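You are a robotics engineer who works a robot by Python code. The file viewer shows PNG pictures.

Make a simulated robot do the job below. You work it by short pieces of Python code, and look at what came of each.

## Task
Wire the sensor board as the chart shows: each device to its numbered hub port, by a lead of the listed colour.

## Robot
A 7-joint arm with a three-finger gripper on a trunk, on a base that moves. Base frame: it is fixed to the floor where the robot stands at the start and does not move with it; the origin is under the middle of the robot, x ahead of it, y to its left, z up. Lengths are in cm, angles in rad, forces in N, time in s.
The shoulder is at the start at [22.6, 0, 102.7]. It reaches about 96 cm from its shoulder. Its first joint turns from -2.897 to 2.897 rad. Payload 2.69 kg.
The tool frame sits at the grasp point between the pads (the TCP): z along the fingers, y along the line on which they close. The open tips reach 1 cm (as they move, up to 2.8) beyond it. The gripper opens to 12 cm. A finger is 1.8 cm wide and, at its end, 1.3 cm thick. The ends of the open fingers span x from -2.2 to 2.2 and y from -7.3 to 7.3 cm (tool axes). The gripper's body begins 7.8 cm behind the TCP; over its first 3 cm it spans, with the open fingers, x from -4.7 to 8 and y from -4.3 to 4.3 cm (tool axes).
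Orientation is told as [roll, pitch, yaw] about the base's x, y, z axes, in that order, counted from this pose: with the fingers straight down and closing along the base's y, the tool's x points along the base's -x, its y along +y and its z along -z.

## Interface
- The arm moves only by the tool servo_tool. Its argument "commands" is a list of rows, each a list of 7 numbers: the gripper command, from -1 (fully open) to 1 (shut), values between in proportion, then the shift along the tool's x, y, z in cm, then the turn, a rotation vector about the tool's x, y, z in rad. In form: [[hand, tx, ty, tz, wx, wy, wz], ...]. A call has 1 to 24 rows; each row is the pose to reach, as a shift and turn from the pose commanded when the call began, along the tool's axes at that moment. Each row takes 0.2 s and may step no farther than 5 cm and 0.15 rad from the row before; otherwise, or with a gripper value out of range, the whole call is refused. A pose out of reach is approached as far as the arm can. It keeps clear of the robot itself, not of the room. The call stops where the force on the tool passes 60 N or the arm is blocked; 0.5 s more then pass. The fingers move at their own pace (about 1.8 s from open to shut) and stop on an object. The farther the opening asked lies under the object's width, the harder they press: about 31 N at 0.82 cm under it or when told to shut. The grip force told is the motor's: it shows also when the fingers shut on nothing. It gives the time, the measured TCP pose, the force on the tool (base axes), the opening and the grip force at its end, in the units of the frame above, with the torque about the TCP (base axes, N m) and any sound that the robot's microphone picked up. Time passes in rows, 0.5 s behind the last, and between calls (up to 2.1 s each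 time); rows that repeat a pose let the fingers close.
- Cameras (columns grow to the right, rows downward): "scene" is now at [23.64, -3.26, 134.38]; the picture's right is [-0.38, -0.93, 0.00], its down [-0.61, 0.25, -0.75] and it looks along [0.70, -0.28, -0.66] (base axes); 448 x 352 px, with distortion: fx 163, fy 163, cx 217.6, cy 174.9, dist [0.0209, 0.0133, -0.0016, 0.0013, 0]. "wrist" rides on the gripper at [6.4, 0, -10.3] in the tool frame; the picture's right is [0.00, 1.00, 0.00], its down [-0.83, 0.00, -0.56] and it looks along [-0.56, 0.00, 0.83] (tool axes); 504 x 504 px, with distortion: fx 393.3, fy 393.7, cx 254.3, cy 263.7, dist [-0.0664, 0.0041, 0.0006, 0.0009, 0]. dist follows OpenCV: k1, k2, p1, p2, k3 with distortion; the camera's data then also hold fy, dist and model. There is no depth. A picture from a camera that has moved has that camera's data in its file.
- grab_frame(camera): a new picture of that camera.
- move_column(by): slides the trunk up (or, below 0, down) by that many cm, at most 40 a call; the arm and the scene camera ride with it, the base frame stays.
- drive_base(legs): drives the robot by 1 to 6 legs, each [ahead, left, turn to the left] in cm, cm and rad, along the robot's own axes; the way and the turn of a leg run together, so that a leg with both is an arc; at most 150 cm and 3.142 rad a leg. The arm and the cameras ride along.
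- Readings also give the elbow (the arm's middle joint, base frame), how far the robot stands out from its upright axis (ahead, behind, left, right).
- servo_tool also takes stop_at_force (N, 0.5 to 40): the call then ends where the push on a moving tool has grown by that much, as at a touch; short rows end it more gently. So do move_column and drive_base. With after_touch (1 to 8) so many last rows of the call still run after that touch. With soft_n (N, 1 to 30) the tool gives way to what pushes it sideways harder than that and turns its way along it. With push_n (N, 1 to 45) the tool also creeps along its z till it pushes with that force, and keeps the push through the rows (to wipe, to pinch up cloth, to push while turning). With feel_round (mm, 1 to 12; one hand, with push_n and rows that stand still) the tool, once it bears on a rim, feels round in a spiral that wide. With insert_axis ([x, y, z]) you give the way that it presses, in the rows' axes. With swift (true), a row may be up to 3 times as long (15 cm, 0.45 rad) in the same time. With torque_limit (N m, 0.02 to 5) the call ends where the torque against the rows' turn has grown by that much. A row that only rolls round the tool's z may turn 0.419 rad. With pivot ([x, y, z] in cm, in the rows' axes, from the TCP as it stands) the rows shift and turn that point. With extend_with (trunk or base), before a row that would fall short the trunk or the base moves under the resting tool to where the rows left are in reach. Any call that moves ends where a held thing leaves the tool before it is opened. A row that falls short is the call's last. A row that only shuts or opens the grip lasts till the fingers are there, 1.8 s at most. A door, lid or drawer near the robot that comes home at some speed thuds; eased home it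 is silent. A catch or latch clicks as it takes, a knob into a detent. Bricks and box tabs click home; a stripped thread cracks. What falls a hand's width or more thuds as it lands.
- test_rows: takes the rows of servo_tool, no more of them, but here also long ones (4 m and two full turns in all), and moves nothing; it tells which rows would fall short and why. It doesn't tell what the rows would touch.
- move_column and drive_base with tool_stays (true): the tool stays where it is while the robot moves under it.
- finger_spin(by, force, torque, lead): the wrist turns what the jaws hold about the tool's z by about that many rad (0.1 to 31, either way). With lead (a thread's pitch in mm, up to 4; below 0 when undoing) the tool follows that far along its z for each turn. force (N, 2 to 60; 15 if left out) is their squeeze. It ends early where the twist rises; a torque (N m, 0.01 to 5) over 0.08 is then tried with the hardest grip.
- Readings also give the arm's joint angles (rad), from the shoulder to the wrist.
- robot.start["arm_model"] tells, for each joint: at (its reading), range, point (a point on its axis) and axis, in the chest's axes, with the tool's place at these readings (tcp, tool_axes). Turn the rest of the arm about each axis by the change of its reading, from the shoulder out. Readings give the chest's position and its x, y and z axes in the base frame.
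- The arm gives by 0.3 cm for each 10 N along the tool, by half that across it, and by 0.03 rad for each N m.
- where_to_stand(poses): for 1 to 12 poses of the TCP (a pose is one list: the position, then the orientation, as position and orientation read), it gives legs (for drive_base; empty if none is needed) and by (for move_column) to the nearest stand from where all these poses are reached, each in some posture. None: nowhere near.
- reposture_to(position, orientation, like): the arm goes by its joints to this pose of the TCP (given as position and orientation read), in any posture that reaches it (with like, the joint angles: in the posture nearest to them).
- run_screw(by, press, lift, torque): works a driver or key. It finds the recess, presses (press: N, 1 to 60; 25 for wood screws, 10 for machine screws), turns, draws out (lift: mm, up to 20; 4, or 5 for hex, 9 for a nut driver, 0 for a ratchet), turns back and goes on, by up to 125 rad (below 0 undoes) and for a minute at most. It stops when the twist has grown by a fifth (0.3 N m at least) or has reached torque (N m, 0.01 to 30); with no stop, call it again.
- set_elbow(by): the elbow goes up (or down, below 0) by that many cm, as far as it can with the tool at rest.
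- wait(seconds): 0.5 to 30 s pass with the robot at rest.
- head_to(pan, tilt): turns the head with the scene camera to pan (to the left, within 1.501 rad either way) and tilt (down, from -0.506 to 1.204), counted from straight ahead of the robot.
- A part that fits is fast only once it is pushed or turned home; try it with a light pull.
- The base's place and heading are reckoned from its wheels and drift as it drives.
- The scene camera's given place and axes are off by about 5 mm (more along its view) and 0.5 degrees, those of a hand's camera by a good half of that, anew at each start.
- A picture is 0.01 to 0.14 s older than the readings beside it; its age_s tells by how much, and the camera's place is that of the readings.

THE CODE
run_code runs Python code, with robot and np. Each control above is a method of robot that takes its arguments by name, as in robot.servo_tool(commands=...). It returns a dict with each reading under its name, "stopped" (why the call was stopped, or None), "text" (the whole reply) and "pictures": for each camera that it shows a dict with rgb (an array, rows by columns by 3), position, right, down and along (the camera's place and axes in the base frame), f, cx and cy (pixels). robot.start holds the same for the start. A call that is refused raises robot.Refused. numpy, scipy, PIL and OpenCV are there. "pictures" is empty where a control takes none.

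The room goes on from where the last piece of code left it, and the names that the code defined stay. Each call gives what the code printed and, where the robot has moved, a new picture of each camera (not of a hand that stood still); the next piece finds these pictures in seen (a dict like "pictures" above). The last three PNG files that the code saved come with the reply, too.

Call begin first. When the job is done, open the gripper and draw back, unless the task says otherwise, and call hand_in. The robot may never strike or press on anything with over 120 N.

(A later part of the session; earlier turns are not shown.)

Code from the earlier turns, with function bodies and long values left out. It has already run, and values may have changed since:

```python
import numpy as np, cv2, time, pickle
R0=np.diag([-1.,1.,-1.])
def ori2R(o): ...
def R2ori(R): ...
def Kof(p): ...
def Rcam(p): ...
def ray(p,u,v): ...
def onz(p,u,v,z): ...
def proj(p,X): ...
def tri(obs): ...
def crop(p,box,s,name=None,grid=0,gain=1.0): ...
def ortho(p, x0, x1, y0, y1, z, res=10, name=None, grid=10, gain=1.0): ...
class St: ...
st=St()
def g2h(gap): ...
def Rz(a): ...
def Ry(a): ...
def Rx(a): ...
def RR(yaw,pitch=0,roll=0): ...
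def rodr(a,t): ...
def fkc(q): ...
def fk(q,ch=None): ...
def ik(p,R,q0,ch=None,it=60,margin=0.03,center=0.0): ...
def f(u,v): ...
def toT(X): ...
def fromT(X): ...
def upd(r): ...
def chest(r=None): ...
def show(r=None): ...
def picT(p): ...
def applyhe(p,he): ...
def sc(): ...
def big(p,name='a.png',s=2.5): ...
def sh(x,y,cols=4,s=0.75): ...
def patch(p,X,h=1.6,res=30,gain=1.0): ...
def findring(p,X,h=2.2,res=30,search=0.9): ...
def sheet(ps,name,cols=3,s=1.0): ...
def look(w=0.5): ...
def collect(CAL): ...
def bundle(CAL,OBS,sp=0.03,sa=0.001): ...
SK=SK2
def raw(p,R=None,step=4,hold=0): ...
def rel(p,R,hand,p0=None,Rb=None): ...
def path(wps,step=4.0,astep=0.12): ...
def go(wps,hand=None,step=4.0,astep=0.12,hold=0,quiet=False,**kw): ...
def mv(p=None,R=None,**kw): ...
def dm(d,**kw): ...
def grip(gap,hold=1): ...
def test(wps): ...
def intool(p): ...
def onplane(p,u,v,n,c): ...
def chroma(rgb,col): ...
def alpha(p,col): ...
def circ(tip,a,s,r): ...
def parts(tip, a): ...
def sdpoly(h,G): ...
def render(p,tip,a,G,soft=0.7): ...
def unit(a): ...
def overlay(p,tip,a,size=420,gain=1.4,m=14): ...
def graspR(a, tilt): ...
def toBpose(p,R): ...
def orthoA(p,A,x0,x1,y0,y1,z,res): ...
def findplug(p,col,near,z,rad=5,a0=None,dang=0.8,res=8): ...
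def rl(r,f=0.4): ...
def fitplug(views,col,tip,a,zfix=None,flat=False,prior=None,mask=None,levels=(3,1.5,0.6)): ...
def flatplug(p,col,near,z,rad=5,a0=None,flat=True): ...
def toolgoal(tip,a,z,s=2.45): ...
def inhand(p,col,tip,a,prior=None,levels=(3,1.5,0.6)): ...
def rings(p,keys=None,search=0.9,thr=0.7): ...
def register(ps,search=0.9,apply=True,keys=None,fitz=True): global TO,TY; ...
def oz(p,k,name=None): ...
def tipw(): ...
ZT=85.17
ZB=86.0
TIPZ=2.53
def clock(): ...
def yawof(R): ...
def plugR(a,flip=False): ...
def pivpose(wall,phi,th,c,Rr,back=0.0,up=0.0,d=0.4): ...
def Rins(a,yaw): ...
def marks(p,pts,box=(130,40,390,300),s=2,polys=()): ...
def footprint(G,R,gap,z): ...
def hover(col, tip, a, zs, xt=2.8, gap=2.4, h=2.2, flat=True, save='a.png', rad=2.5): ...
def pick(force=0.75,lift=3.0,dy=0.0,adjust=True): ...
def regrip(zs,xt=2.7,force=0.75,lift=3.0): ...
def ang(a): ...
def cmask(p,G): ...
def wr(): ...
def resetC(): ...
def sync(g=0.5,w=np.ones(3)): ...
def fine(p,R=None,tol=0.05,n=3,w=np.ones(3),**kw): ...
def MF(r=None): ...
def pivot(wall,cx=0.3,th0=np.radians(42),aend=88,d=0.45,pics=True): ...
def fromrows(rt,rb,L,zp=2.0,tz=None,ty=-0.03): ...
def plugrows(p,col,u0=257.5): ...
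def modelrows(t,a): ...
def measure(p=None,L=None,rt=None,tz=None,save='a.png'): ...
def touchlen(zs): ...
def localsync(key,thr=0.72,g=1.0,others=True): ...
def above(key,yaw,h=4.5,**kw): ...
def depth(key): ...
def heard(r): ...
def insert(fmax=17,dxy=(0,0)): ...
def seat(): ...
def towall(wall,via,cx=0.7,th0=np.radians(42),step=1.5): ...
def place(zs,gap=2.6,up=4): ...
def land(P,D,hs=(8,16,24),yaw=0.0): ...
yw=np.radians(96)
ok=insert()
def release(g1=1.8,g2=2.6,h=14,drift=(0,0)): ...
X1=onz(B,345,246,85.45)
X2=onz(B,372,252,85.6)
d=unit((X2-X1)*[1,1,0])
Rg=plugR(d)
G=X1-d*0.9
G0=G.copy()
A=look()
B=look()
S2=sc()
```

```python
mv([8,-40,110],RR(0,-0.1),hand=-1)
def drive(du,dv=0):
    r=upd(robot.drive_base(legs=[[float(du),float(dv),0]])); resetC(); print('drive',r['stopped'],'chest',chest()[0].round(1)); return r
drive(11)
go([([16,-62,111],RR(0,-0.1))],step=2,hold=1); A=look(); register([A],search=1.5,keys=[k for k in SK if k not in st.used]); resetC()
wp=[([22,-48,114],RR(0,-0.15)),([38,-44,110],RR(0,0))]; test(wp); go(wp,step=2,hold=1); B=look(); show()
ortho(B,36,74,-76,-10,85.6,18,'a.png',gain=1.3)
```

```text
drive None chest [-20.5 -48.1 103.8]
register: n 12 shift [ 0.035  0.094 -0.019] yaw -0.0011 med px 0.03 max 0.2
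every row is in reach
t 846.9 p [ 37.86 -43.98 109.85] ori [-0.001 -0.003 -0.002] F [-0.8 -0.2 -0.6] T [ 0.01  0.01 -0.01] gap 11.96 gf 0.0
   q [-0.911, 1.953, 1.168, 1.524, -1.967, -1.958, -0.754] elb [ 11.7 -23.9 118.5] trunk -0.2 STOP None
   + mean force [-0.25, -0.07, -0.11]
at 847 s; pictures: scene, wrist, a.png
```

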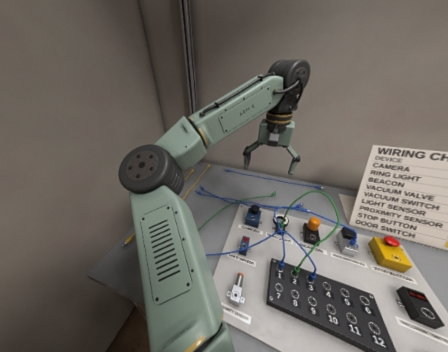

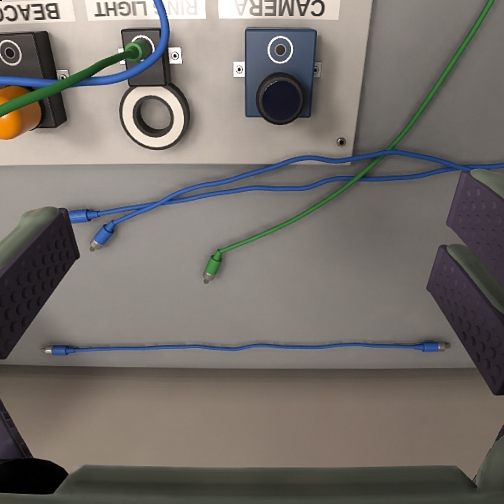

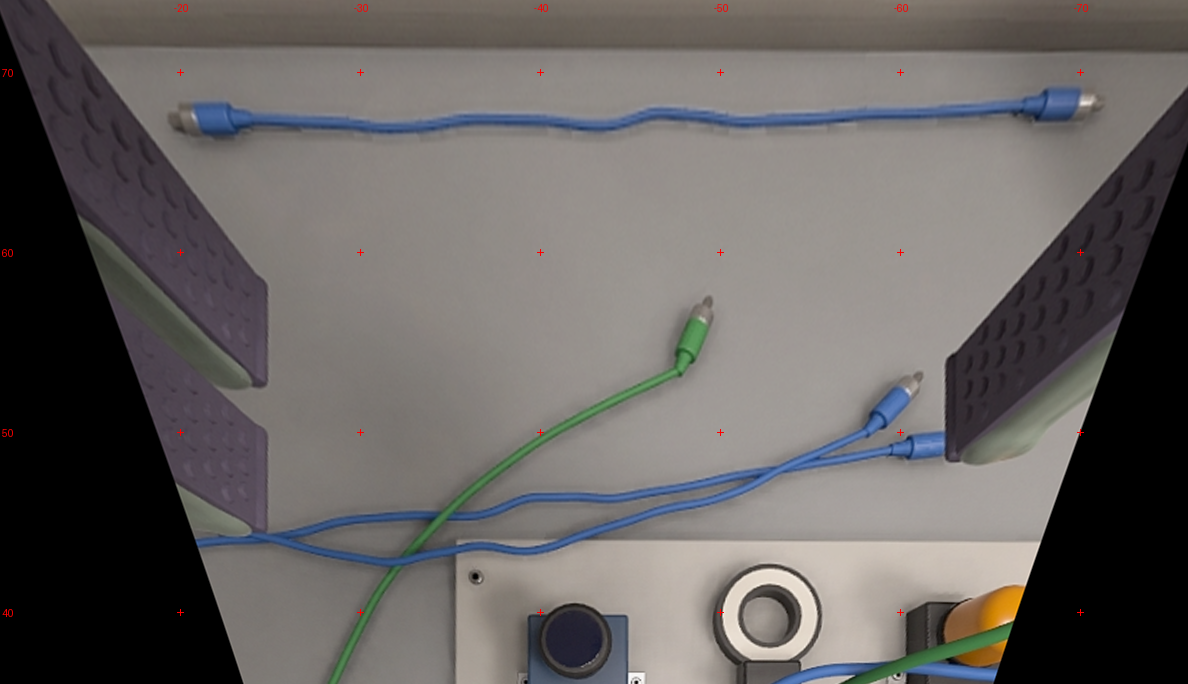

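```python
wp=[([42,-24,104],RR(-1.0)),([46,-17,97],RR(-1.7))]; test(wp); go(wp,step=2,hold=1,hand=g2h(6)); sync(0.8); B=look(); show()
ortho(B,40,56,-30,-8,85.8,45,'a.png',grid=2,gain=1.3)
```

```text
every row is in reach
t 851.4 p [ 45.98 -16.98  96.66] ori [ 0.006 -0.003 -1.698] F [-0.8 -1.  -1. ] T [ 0.   -0.01 -0.01] gap 5.96 gf 0.1
   q [-1.009, 1.765, 1.405, 1.012, -1.653, -1.808, 1.682] elb [ 10.7 -19.9 111.3] trunk -0.2 STOP None
   + mean force [-0.23, -0.16, -0.29]
at 851 s; pictures: scene, wrist, a.png
```

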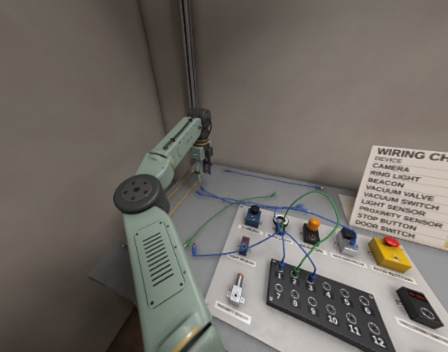

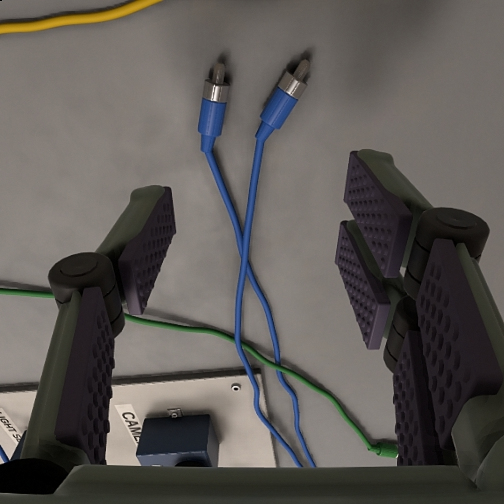

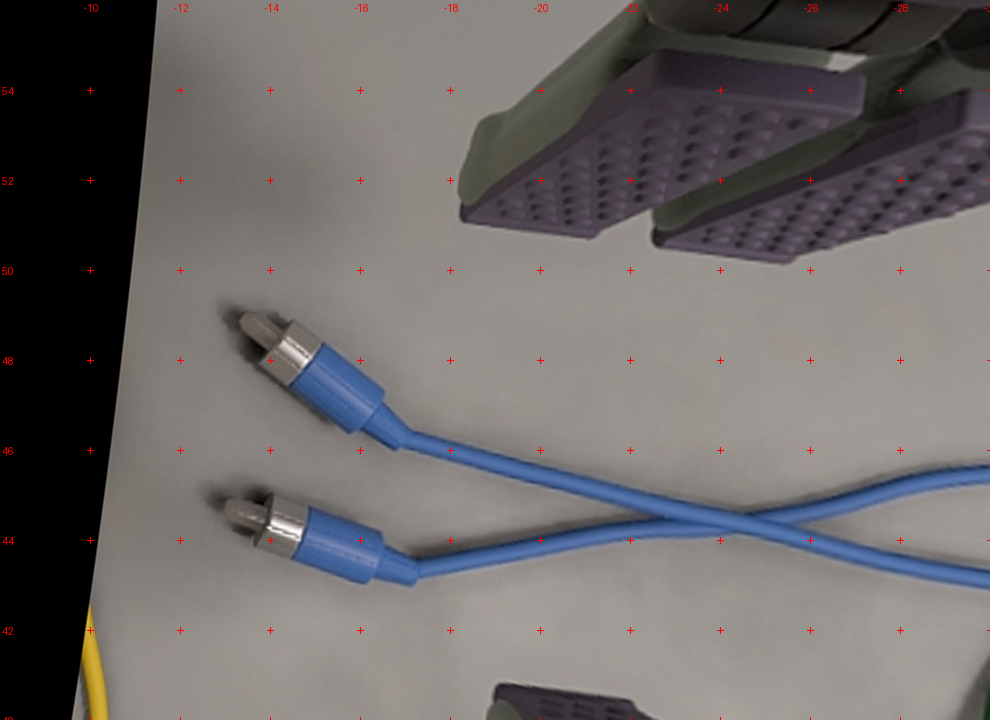

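```python
tip,a,e,s_=flatplug(B,'b',[47.3,-15.6],85.8,rad=1.0,a0=[0.6,0.8]); print(tip,a,e,s_)
res=hover('b',tip,a,ZT,xt=3.0,gap=1.9,save='b.png',rad=1.0)
t,aa=pick(); P0=st.pic
wp=[([46,-21,100],RR(-1.6)),([44,-30,114],RR(-0.8,-0.4)),([42,-43,131],RR(0,-0.8)),([42,-40,135],RR(0,-0.8)),([38,-22,135],RR(0,-0.8))]
test(wp); r=go(wp[:4],step=1.8); upd(robot.head_to(pan=0.15,tilt=0.6)); S1=sc(); crop(S1,(130,40,350,270),4,'a.png'); show()
```

```text
[ 48.926 -13.338  85.804] [0.586 0.81  0.003] 0.050064982661772735 0.8065533616026426
   plug [ 49.   -13.3   85.81] [0.574 0.819 0.009] e 0.072 s 0.8
   touch: tips over surface 0.29 stopped True
   caged [ 2.84 -0.04  2.33] [ 1.    0.   -0.01] 0.109
   gap 1.34 gf 16.5
   in hand [ 2.86 -0.28  2.33] [ 1.   -0.1  -0.01] 0.104 gap 1.34
every row is in reach
t 870.4 p [ 41.9  -39.96 134.93] ori [ 0.004 -0.803  0.002] F [ 0.3  0.3 -0.7] T [-0.01  0.02 -0.02] gap 1.29 gf 16.3
   q [-0.998, 2.094, 0.742, 1.389, -1.552, -1.749, -0.567] elb [  7.2 -24.  123.9] trunk -0.3 STOP None
at 871 s; pictures: scene, wrist, b.png, a.png
```

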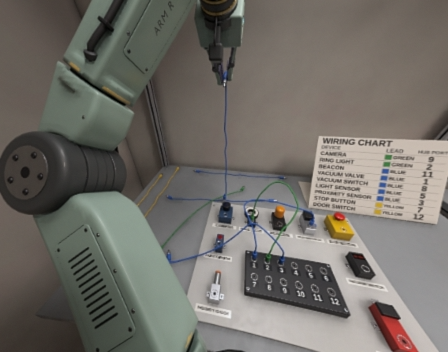

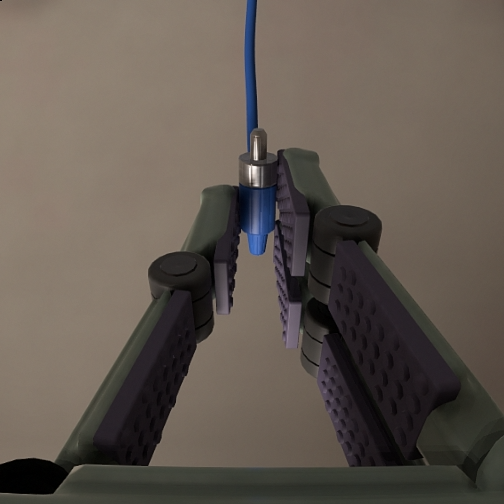

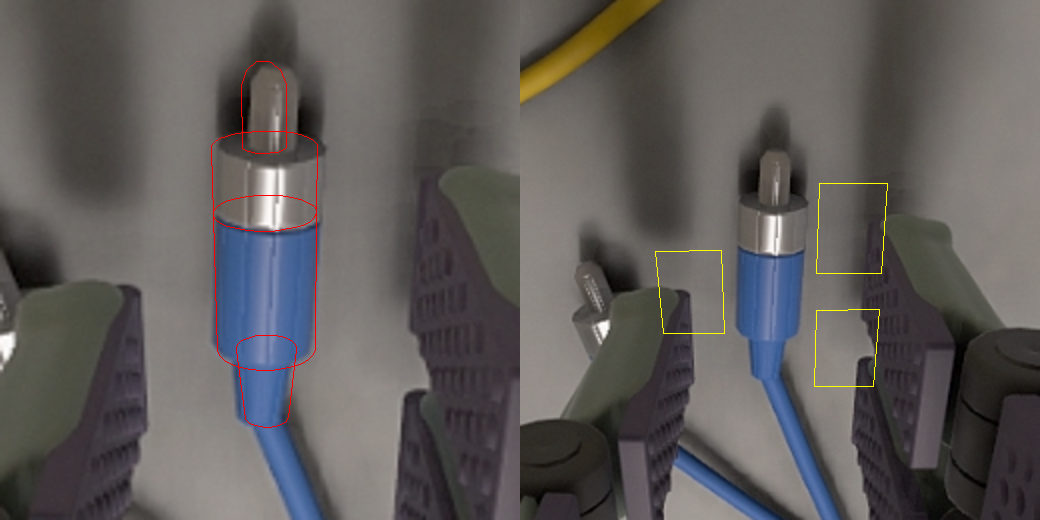

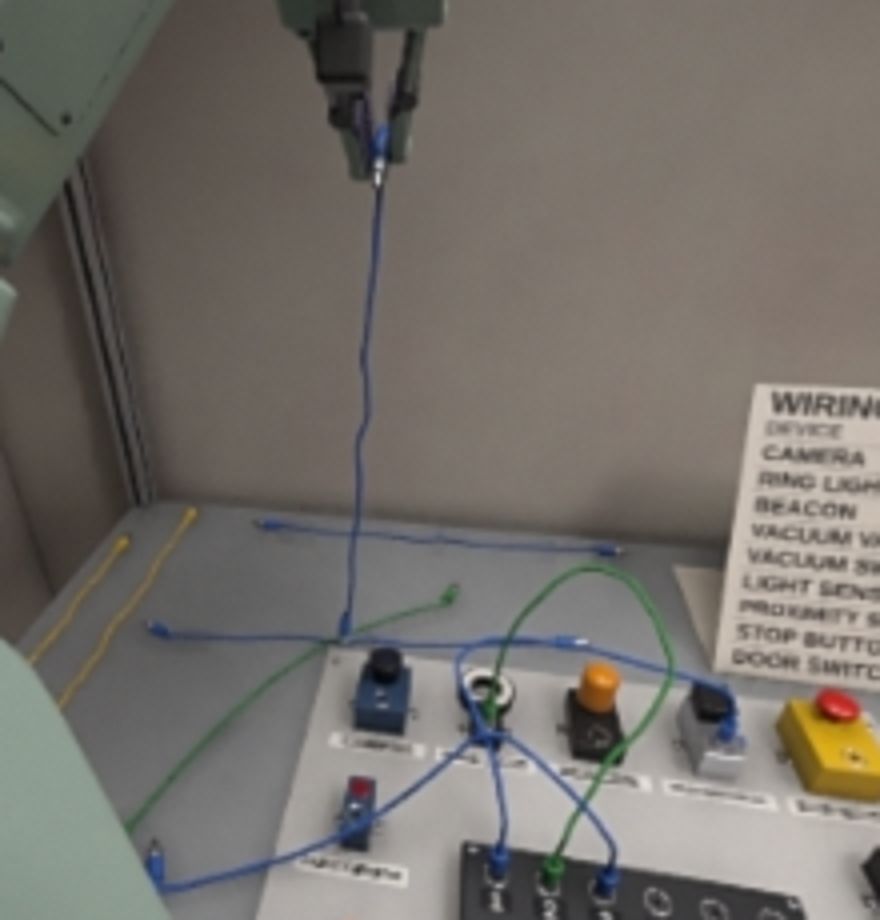

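```python
print(onplane(S1,216,201,[1,0,0],45.5))
go([([38,-17,135],RR(0,-0.8)),([14,-16,135],RR(0,-0.8))],step=1.5); drive(-11); upd(robot.head_to(pan=0.35,tilt=0.6)); upd(robot.wait(seconds=2)); S2=sc(); show()
crop(S2,(110,20,330,300),3.5,'a.png',20)
PR=(np.array([9.6,-44.05,88.55]),-np.pi/2)
G,Rg=pivpose(PR,0.73,0.73,[0.7,0,1.9],2.0,0.6); G2,Rg2=pivpose(PR,np.pi/2,0.09,[0.7,0,1.9],2.0,0)
test([([8,-30,110],RR(-0.8,-0.4)),(G+[0,0,5],Rg),(G,Rg),(G2,Rg2)])
```

```text
[ 45.5   -36.971  84.611]
drive None chest [-31.3 -48.5 103.8]
t 886.6 p [  2.99 -16.65 134.89] ori [ 0.004 -0.802  0.001] F [-0.1 -0.2 -0.3] T [-0.    0.02 -0.03] gap 1.31 gf 16.6
   q [-1.857, 1.908, 0.435, 1.497, -2.007, -1.848, -0.101] elb [-29.7 -16.5 118.7] trunk -0.1 STOP None
   + mean force [-0.01, -0.06, -0.04]
every row is in reach
at 888 s; pictures: scene, wrist, a.png
```

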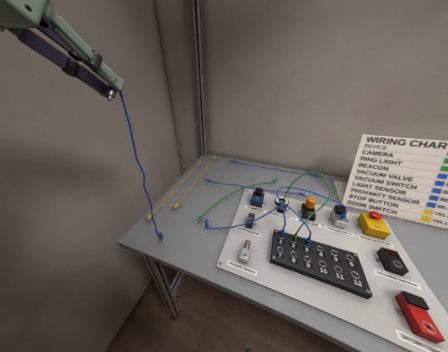

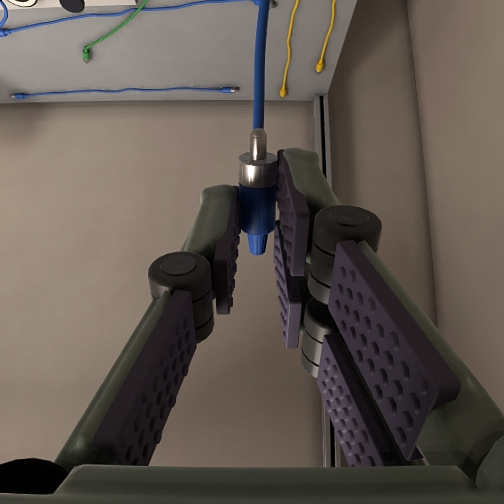

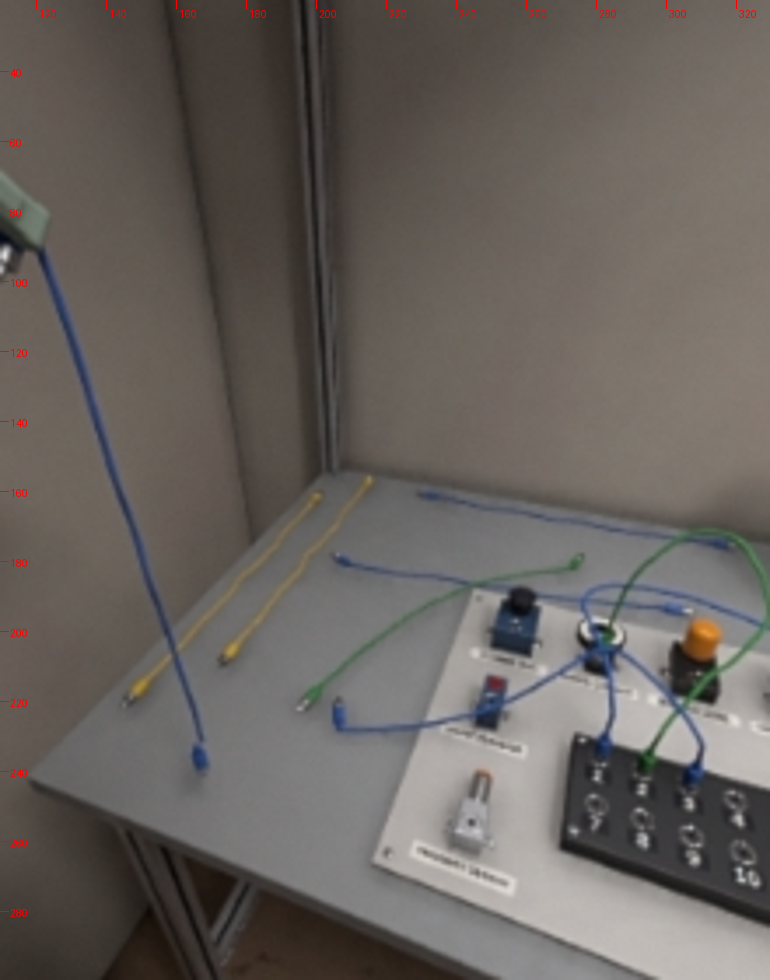

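```python
R8=RR(0,-0.8)
wp=[([31,-16,135],R8),([31,-16,132.5],R8),([22,-16,130],R8),([14,-16,124],RR(0,-0.6)),([7,-16,110],RR(0,-0.3)),([5,-16,96],RR(0)),([6,-16,91],RR(0))]
test(wp); go(wp[:1],step=1.5); upd(robot.wait(seconds=1.5)); r=go(wp[1:],step=1.3,hold=1); sync(0.8); A=look(); S2=sc()
t,aa=regrip(ZT,xt=2.95,lift=3); show()
sheet([A,st.pic],'a.png',2); crop(S2,(110,130,330,300),4,'b.png')
```

```text
every row is in reach
   touch: tips over surface 0.51 stopped True
   caged [ 2.74 -0.17  2.39] [ 1.   -0.04 -0.02] 0.177
   gap 1.3 gf 17.5
   in hand [ 2.82 -0.06  2.29] [ 1.   -0.01 -0.06] 0.125 gap 1.3
t 918.6 p [  5.57 -16.15  91.19] ori [-0.     0.002 -0.   ] F [ 0.2 -0.3 -0.5] T [ 0.02 -0.01 -0.05] gap 1.3 gf 18.1
   q [-1.904, 1.742, 1.374, 2.044, -1.815, -1.669, -0.155] elb [-30.2 -13.9 110.4] trunk 0.0 STOP None
   + mean force [0.07, -0.1, -0.04]
at 919 s; pictures: scene, wrist, a.png, b.png
```

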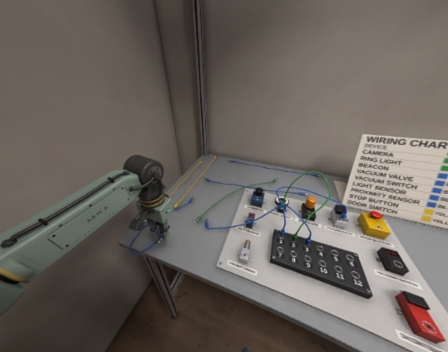

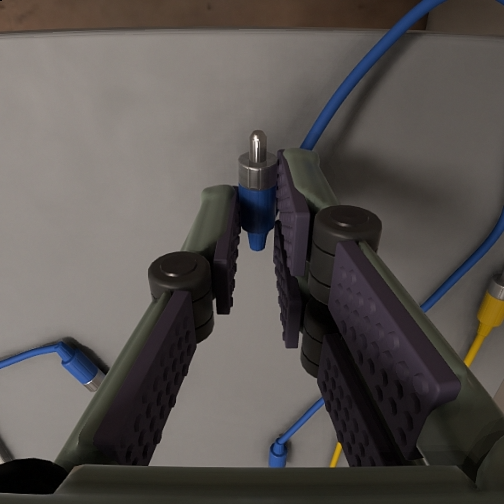

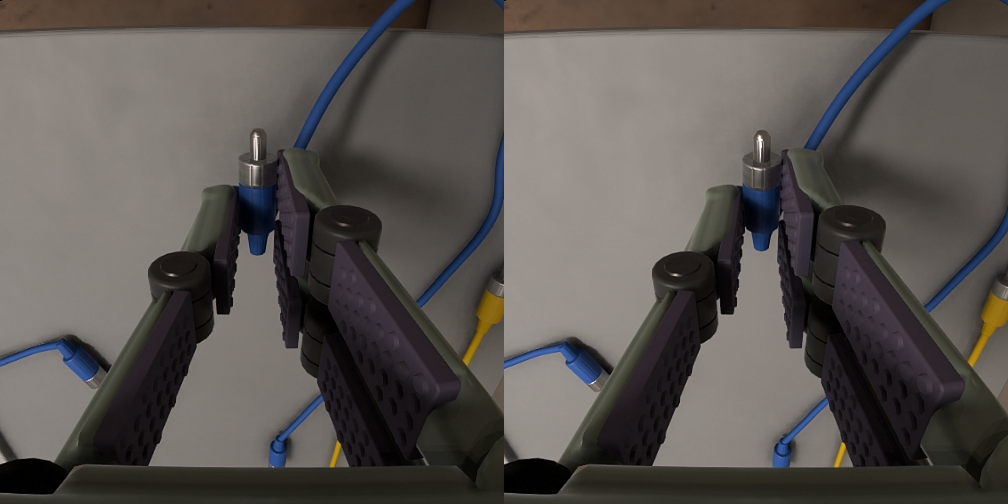

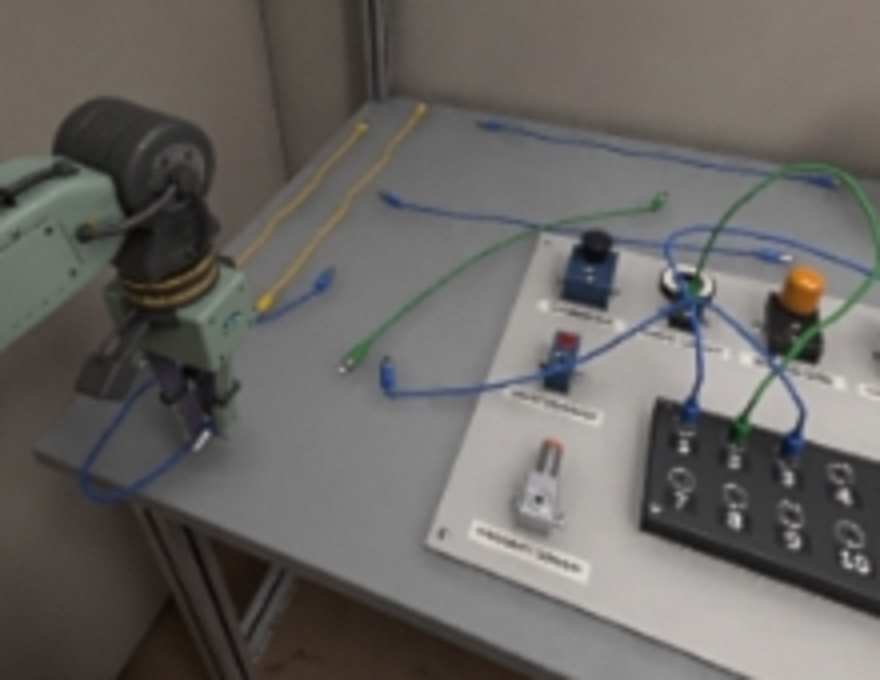

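```python
def RU(yaw,p): return Rz(yaw)@Ry(p)@R0
wp=[([12,-17,100],RU(0.4,0)),([16,-19,112],RU(1.1,0.3)),([18,-21,126],RU(1.57,0.9)),([18,-21,139],RU(1.57,1.4))]
test(wp); r=go(wp,step=1.8); upd(robot.wait(seconds=2)); show(); upd(robot.head_to(pan=0.35,tilt=0.4)); S2=sc(); crop(S2,(90,40,330,320),3.5,'a.png',20)
```

```text
would fall short: row 2, 3, 4 (row 2: the arm would meet the robot's body; short by 3.2 cm and 0.192 rad; no clear posture reaches the last pose from here; it does with the base 7.1 cm ahead and 7.1 to the left; it does with the tool turned by [-0.017, -0.087, 0.524] rad about the base axes; with extend_with the robot looks for 
SHORT by 12.8 0.678
t 924.0 p [ 14.56 -18.49 108.36] ori [-0.024  0.213  0.884] F [-0.3  0.3 -0.4] T [ 0.02 -0.01 -0.02] gap 1.3 gf 17.5
   q [-1.51, 1.979, 1.274, 1.442, -2.162, -1.995, -1.005] elb [-16.5 -15.7 118.9] trunk 0.0 STOP None
   + mean force [-0.03, 0.09, -0.17]
at 925 s; pictures: scene, wrist, a.png
```

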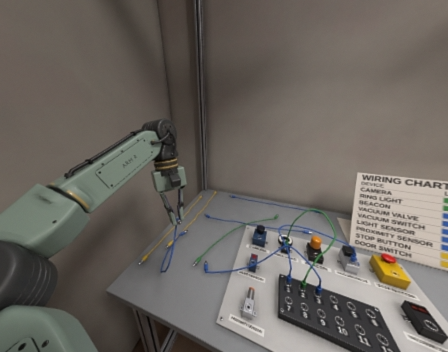

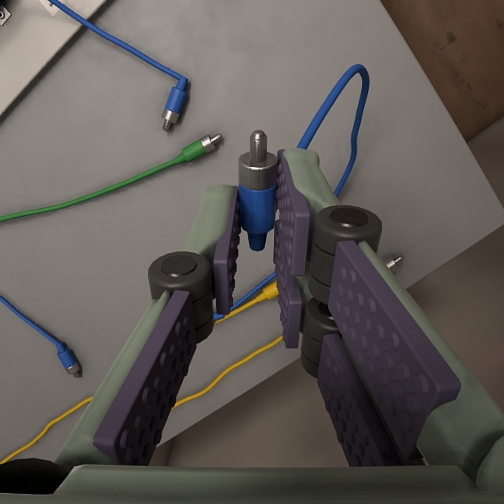

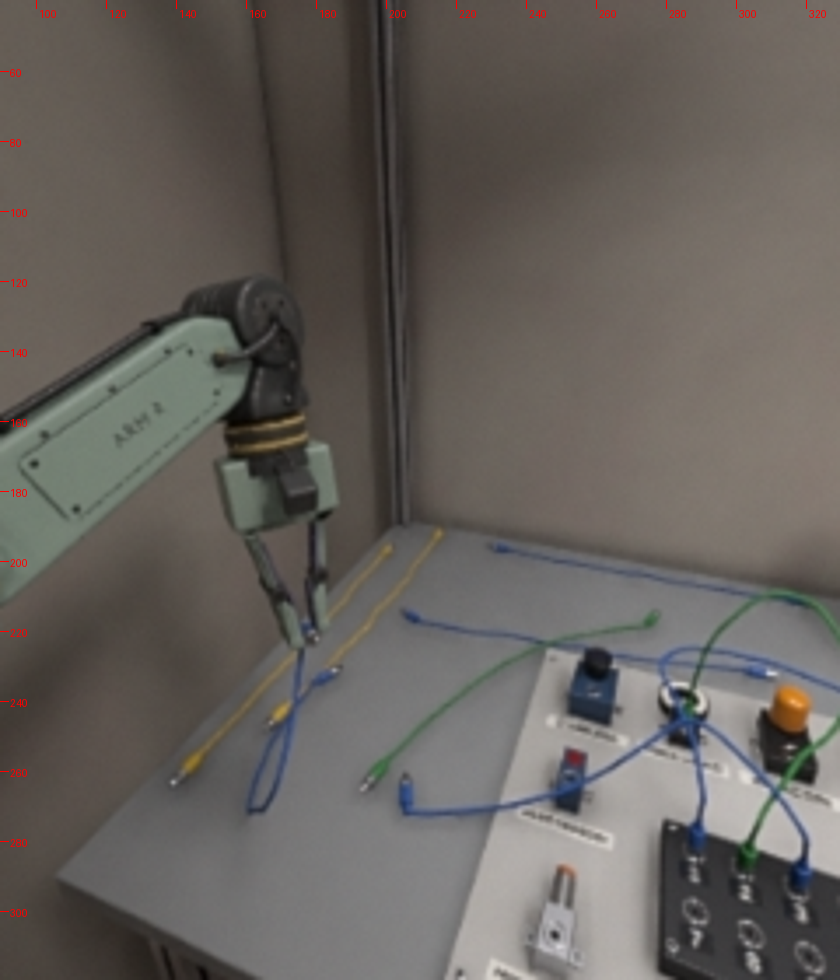

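```python
def feas(wps):
    r=robot.test_rows(commands=[rel(p,st.CR if R is None else R,st.hand) for p,R in wps]); return r['text'].startswith('every row')
def sgo(wps,**kw):
    if not feas(wps): test(wps); raise RuntimeError('not feasible')
    return go(wps,**kw)
for yw in (1.9,2.2,2.5,2.8):
  for pt in (1.1,1.4):
    wp=[([16,-19,106],RU(yw*0.75,0)),([18,-20,108],RU(yw,0.2)),([20,-21,122],RU(yw,0.8)),([22,-22,139],RU(yw,pt))]
    print(yw,pt,feas(wp))
```

```text
1.9 1.1 False
1.9 1.4 False
2.2 1.1 True
2.2 1.4 True
2.5 1.1 True
2.5 1.4 True
2.8 1.1 True
2.8 1.4 True
at 925 s; pictures: scene, wrist
```

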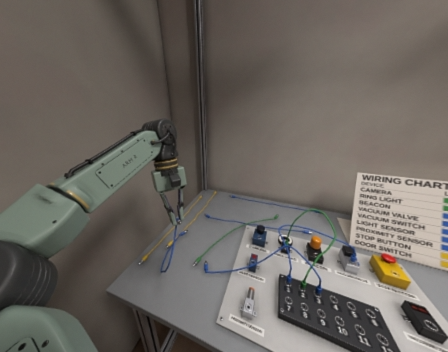

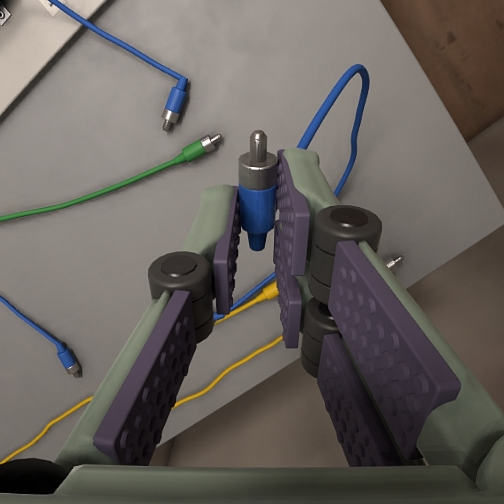

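```python
yw=2.4
wp=[([16,-18,106],RU(yw*0.75,0)),([18,-17,108],RU(yw,0.2)),([21,-16,122],RU(yw,0.8)),([23,-16,139],RU(yw,1.4))]
r=sgo(wp,step=1.8); upd(robot.wait(seconds=3)); show(); S2=sc(); crop(S2,(90,40,330,320),3.5,'a.png',20)
```

```text
t 935.8 p [ 23.19 -15.66 138.73] ori [0.026 1.399 2.426] F [ 0.4 -0.6 -0.4] T [-0.01  0.03  0.02] gap 1.3 gf 17.8
   q [-1.384, 1.857, 0.695, 0.892, -2.435, -1.517, -2.459] elb [-13.3 -15.9 116.6] trunk 0.0 STOP None
   + mean force [0.04, 0.05, -0.45]
at 936 s; pictures: scene, wrist, a.png
```

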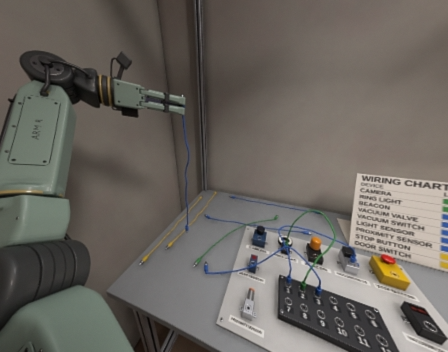

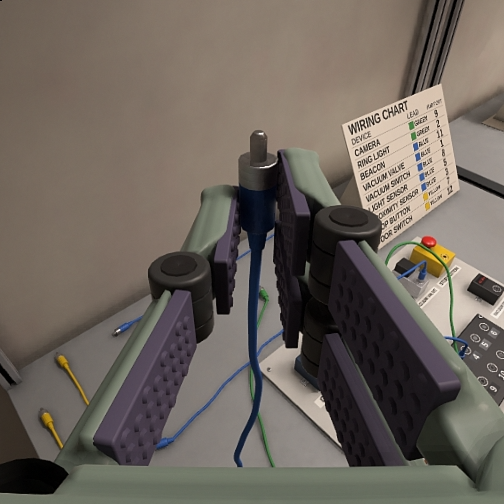

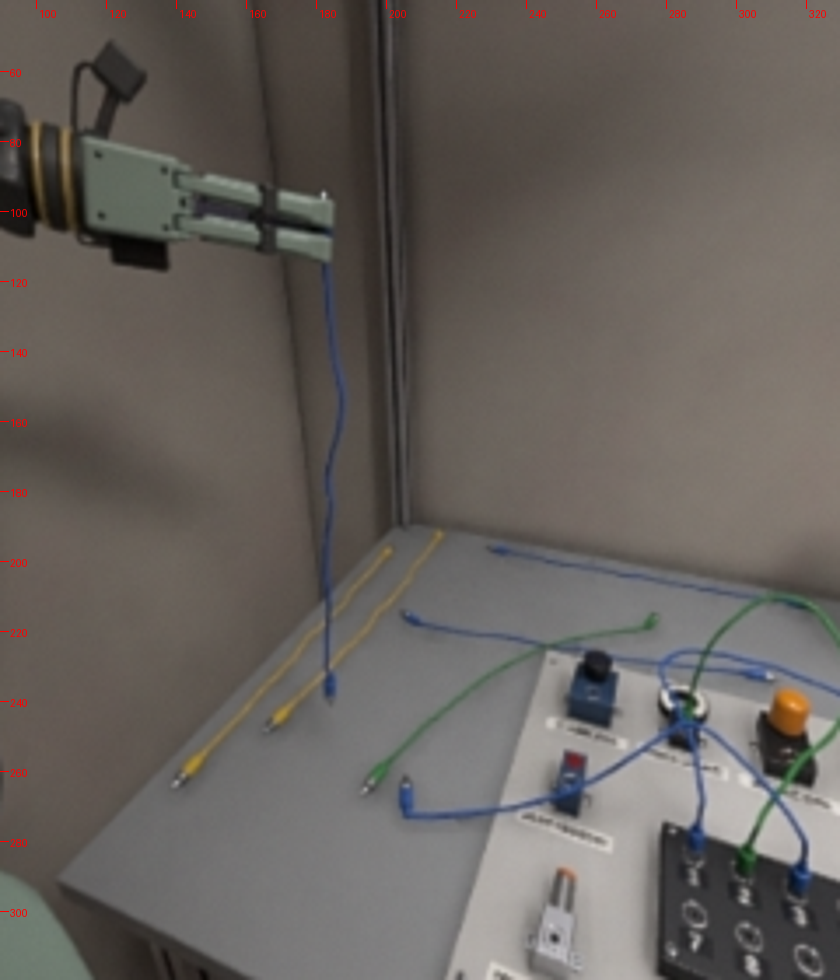

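```python
wp=[([6,-9,139],RU(2.4,1.4)),([6,-9,134.6],RU(2.4,1.4)),([12,-15,133],RU(2.4,1.3)),([18,-21,129],RU(2.4,1.1)),([24,-27,120],RU(2.3,0.8)),([28,-31,104],RU(2.2,0.3)),([28.5,-31.3,92],RU(2.2,0))]
sgo(wp[:1],step=1.5); upd(robot.wait(seconds=2)); sgo(wp[1:],step=1.3,hold=1); sync(0.8); A=look(); upd(robot.head_to(pan=0.35,tilt=0.6)); S2=sc(); show()
G0=st.p.copy(); marks(A,[],box=(60,0,450,480),s=1.4,polys=footprint(G0,st.R,1.7,ZT)).save('a.png'); crop(S2,(110,130,330,300),4,'b.png')
```

```text
t 959.6 p [ 28.39 -31.18  91.9 ] ori [0.006 0.001 2.198] F [ 0.2  0.9 -0.5] T [0.03 0.03 0.01] gap 1.3 gf 17.9
   q [-1.171, 1.829, 1.508, 1.646, -1.84, -1.613, -2.677] elb [ -5.4 -17.5 113.1] trunk 0.0 STOP None
at 960 s; pictures: scene, wrist, a.png, b.png
```

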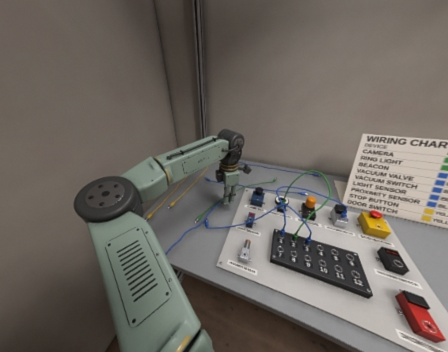

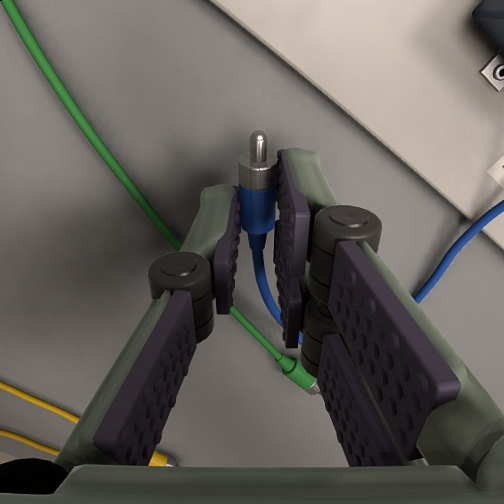

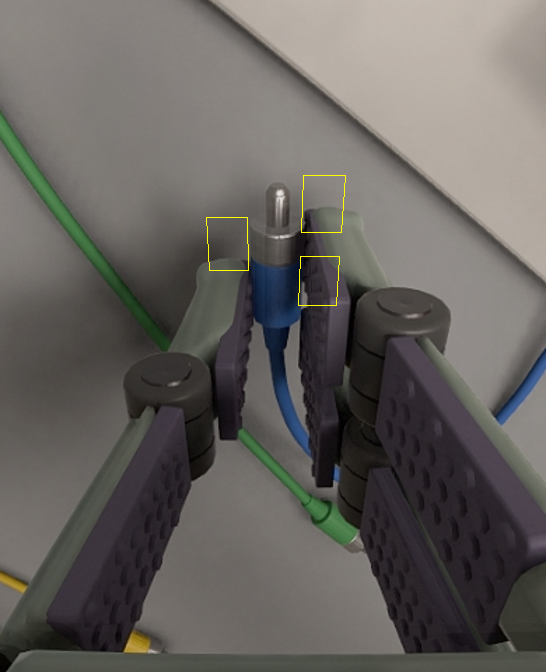

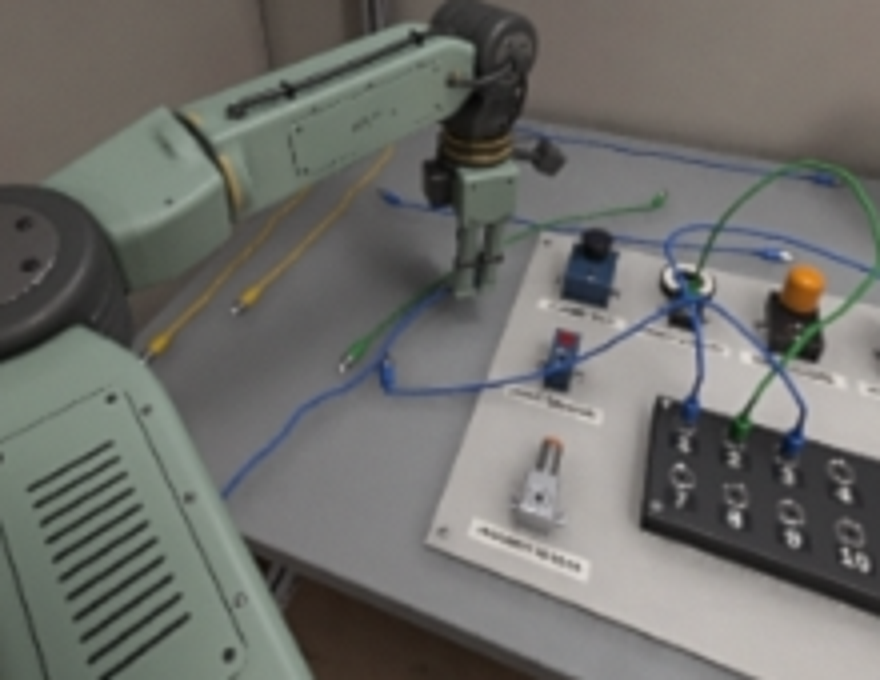

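```python
sgo([([30,-34,95],RU(2.0,0)),([29.6,-41.5,95],RU(1.57,0)),([29.6,-41,92],RU(1.57,0))],step=1.0,hold=1); sync(0.8); A=look()
upd(robot.head_to(pan=0.45,tilt=0.75)); S2=sc(); crop(S2,(110,90,330,280),4,'b.png'); show()
```

```text
t 967.0 p [ 29.47 -40.85  92.02] ori [0.004 0.    1.574] F [ 0.3 -1.1 -0.1] T [ 0.02 -0.05  0.02] gap 1.3 gf 18.0
   q [-1.009, 1.803, 1.48, 1.696, -1.815, -1.634, -2.269] elb [ -0.1 -20.4 112.1] trunk 0.0 STOP None
at 967 s; pictures: scene, wrist, b.png
```

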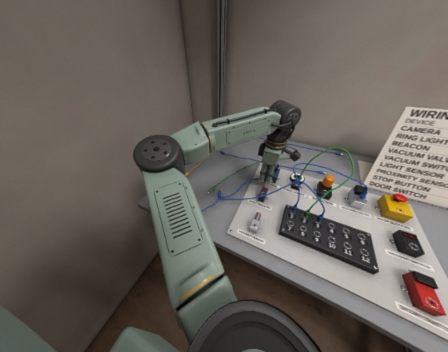

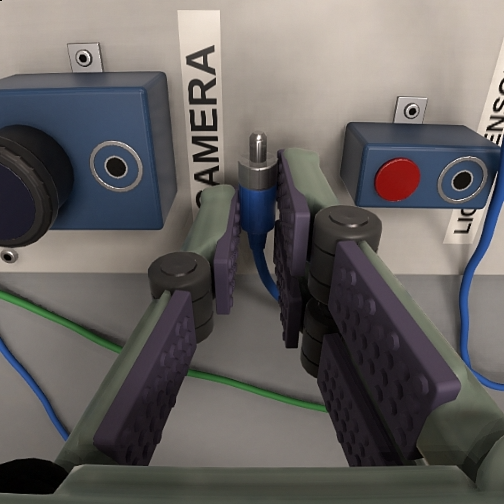

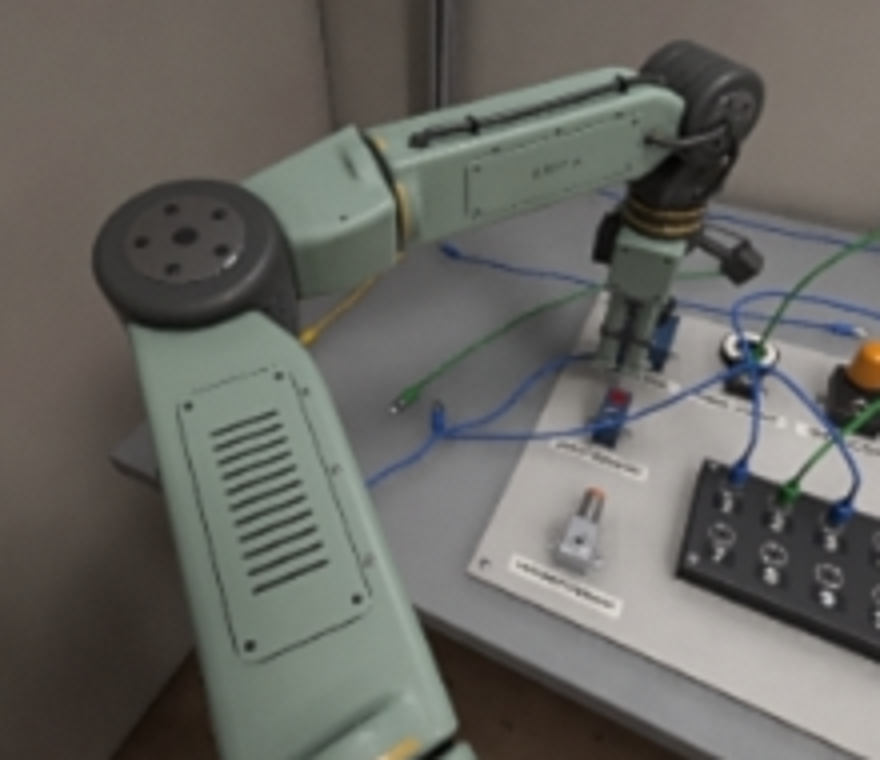

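```python
sgo([([30,-38,97],RU(1.8,0)),([38,-33,98],RU(2.3,0)),([33,-34,101],RU(2.3,0.15))],step=1.2,hold=1); A=look(); show()
ortho(A,-8,36,-42,-2,85.6,20,'a.png',gain=1.2)
```

```text
t 971.8 p [ 33.13 -34.18 101.03] ori [-0.003  0.154  2.297] F [-0.2  0.4 -0.7] T [ 0.03 -0.03 -0.02] gap 1.3 gf 18.1
   q [-1.082, 1.901, 1.393, 1.457, -1.943, -1.634, -2.731] elb [ -2.9 -19.7 115.7] trunk 0.0 STOP None
   + mean force [-0.46, 0.31, -0.23]
at 972 s; pictures: scene, wrist, a.png
```

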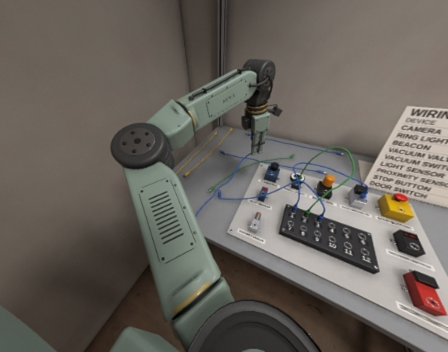

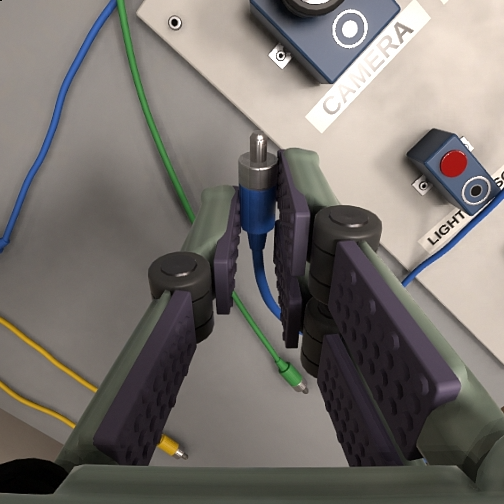

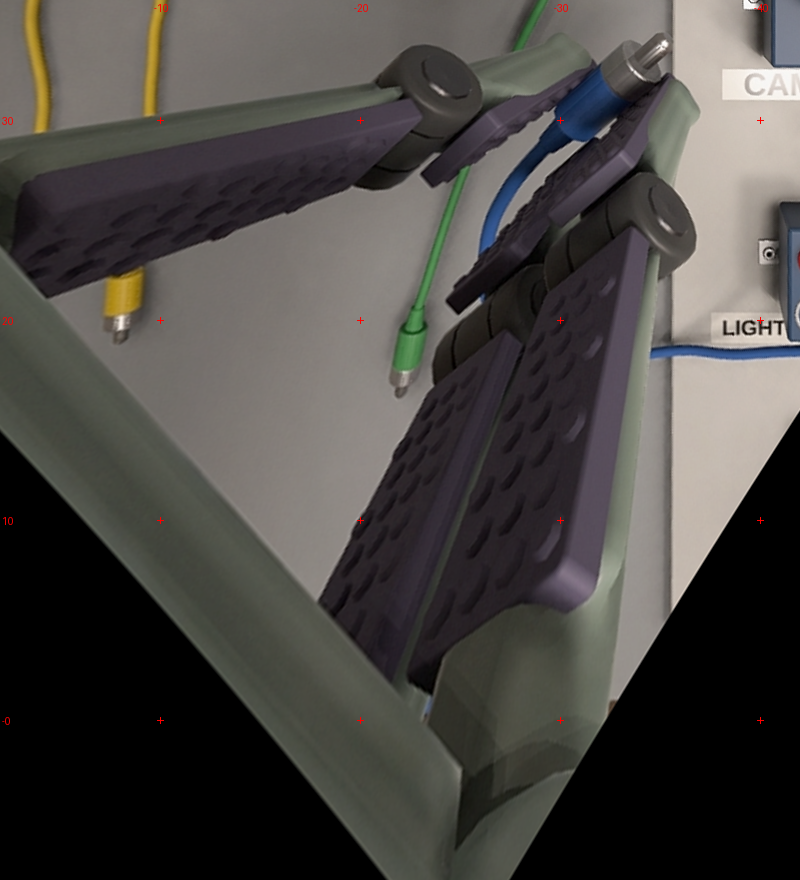

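```python
sgo([([35,-35,99],RU(1.4,0)),([35,-37,99],RU(0.6,0)),([33,-38,99],RU(0,0)),([30,-38.3,96],RU(0,0))],step=1.0,astep=0.08,hold=1); sync(0.8); A=look()
S2=sc(); crop(S2,(110,90,330,280),4,'b.png'); show()
```

```text
t 982.4 p [ 29.97 -38.16  96.02] ori [-0.    -0.001 -0.001] F [ 0.2  0.6 -0.2] T [ 0.04 -0.01 -0.01] gap 1.3 gf 17.7
   q [-1.025, 1.805, 1.384, 1.62, -1.819, -1.738, -0.625] elb [ -0.4 -20.4 112.8] trunk 0.0 STOP None
   + mean force [-0.12, -0.08, -0.17]
at 982 s; pictures: scene, wrist, b.png
```

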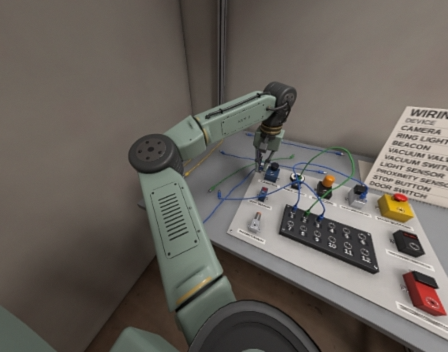

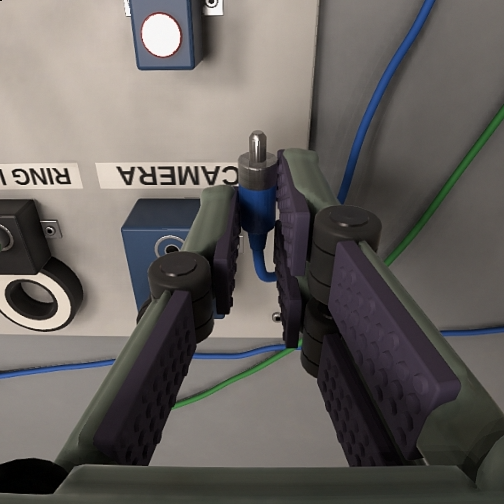

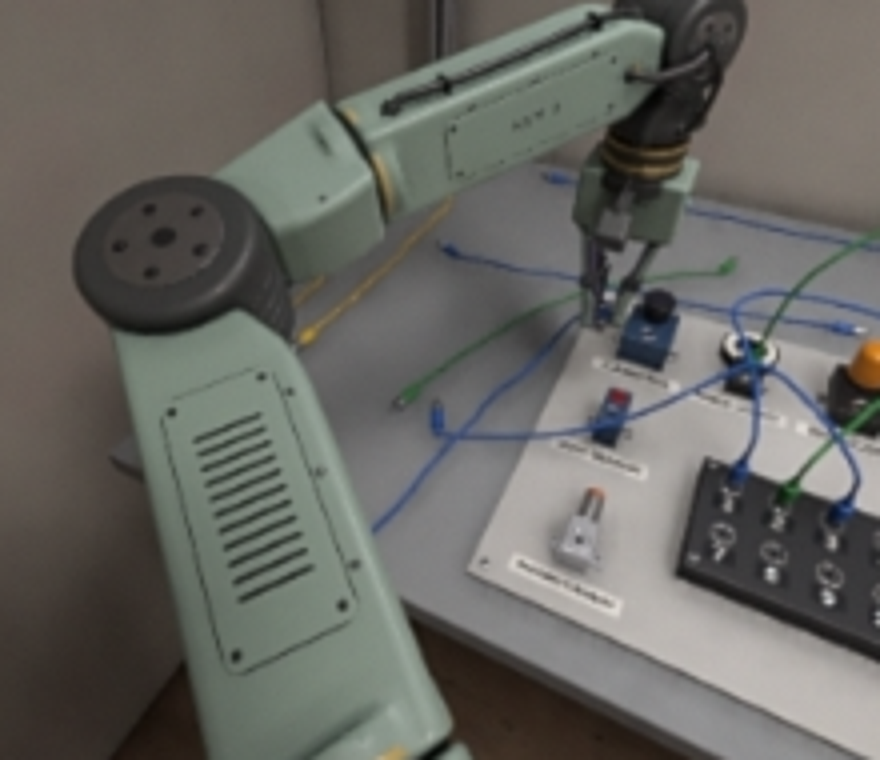

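```python
mv([29.6,-38.3,89.9],RR(0),step=0.6,stop_at_force=6); r=dm([0,0,-1.5],step=0.1,stop_at_force=3,quiet=True); z1=st.p[2]; print('first touch',z1-ZB-TIPZ)
G=st.Cp.copy(); G[2]=ZB+TIPZ-0.1; G[0]+=0.1
h1=g2h(1.6);h2=g2h(0.75)
rows=[rel(st.Cp,st.CR,h1)]+[rel(st.Cp+(G-st.Cp)*f,st.CR,h1) for f in (0.5,1,1)]+[rel(G,st.CR,h2)]*4
upd(robot.servo_tool(commands=rows)); st.Cp=G; st.hand=h2; p=wr(); show(); zrel=st.p[2]-ZB-0.625
dm([0,0,3],step=1); p=look(); t,aa,e=inhand(p,'b',[2.9,0,zrel],[1,0,0],prior=lambda t,a:[(t[2]-2.3*a[2]-zrel)*40,a[2]*60]); print(t,aa,e,st.gap); st.H=(t,aa)
overlay(intool(p),t,aa,400).save('a.png')
```

```text
first touch 0.5541201326656462
t 990.2 p [ 29.64 -38.21  88.54] ori [ 0.002 -0.004 -0.   ] F [0.4 0.1 7. ] T [-0.    0.05  0.04] gap 1.3 gf 16.8
   q [-1.044, 1.707, 1.477, 1.7, -1.716, -1.646, -0.656] elb [ -0.9 -19.2 108.9] trunk 0.0 STOP None
   + mean force [-0.41, -0.04, 5.81]
[ 3.1   -0.225  1.841] [ 0.996 -0.083 -0.042] 0.03338916650413835 1.3
at 992 s; pictures: scene, wrist, a.png
```

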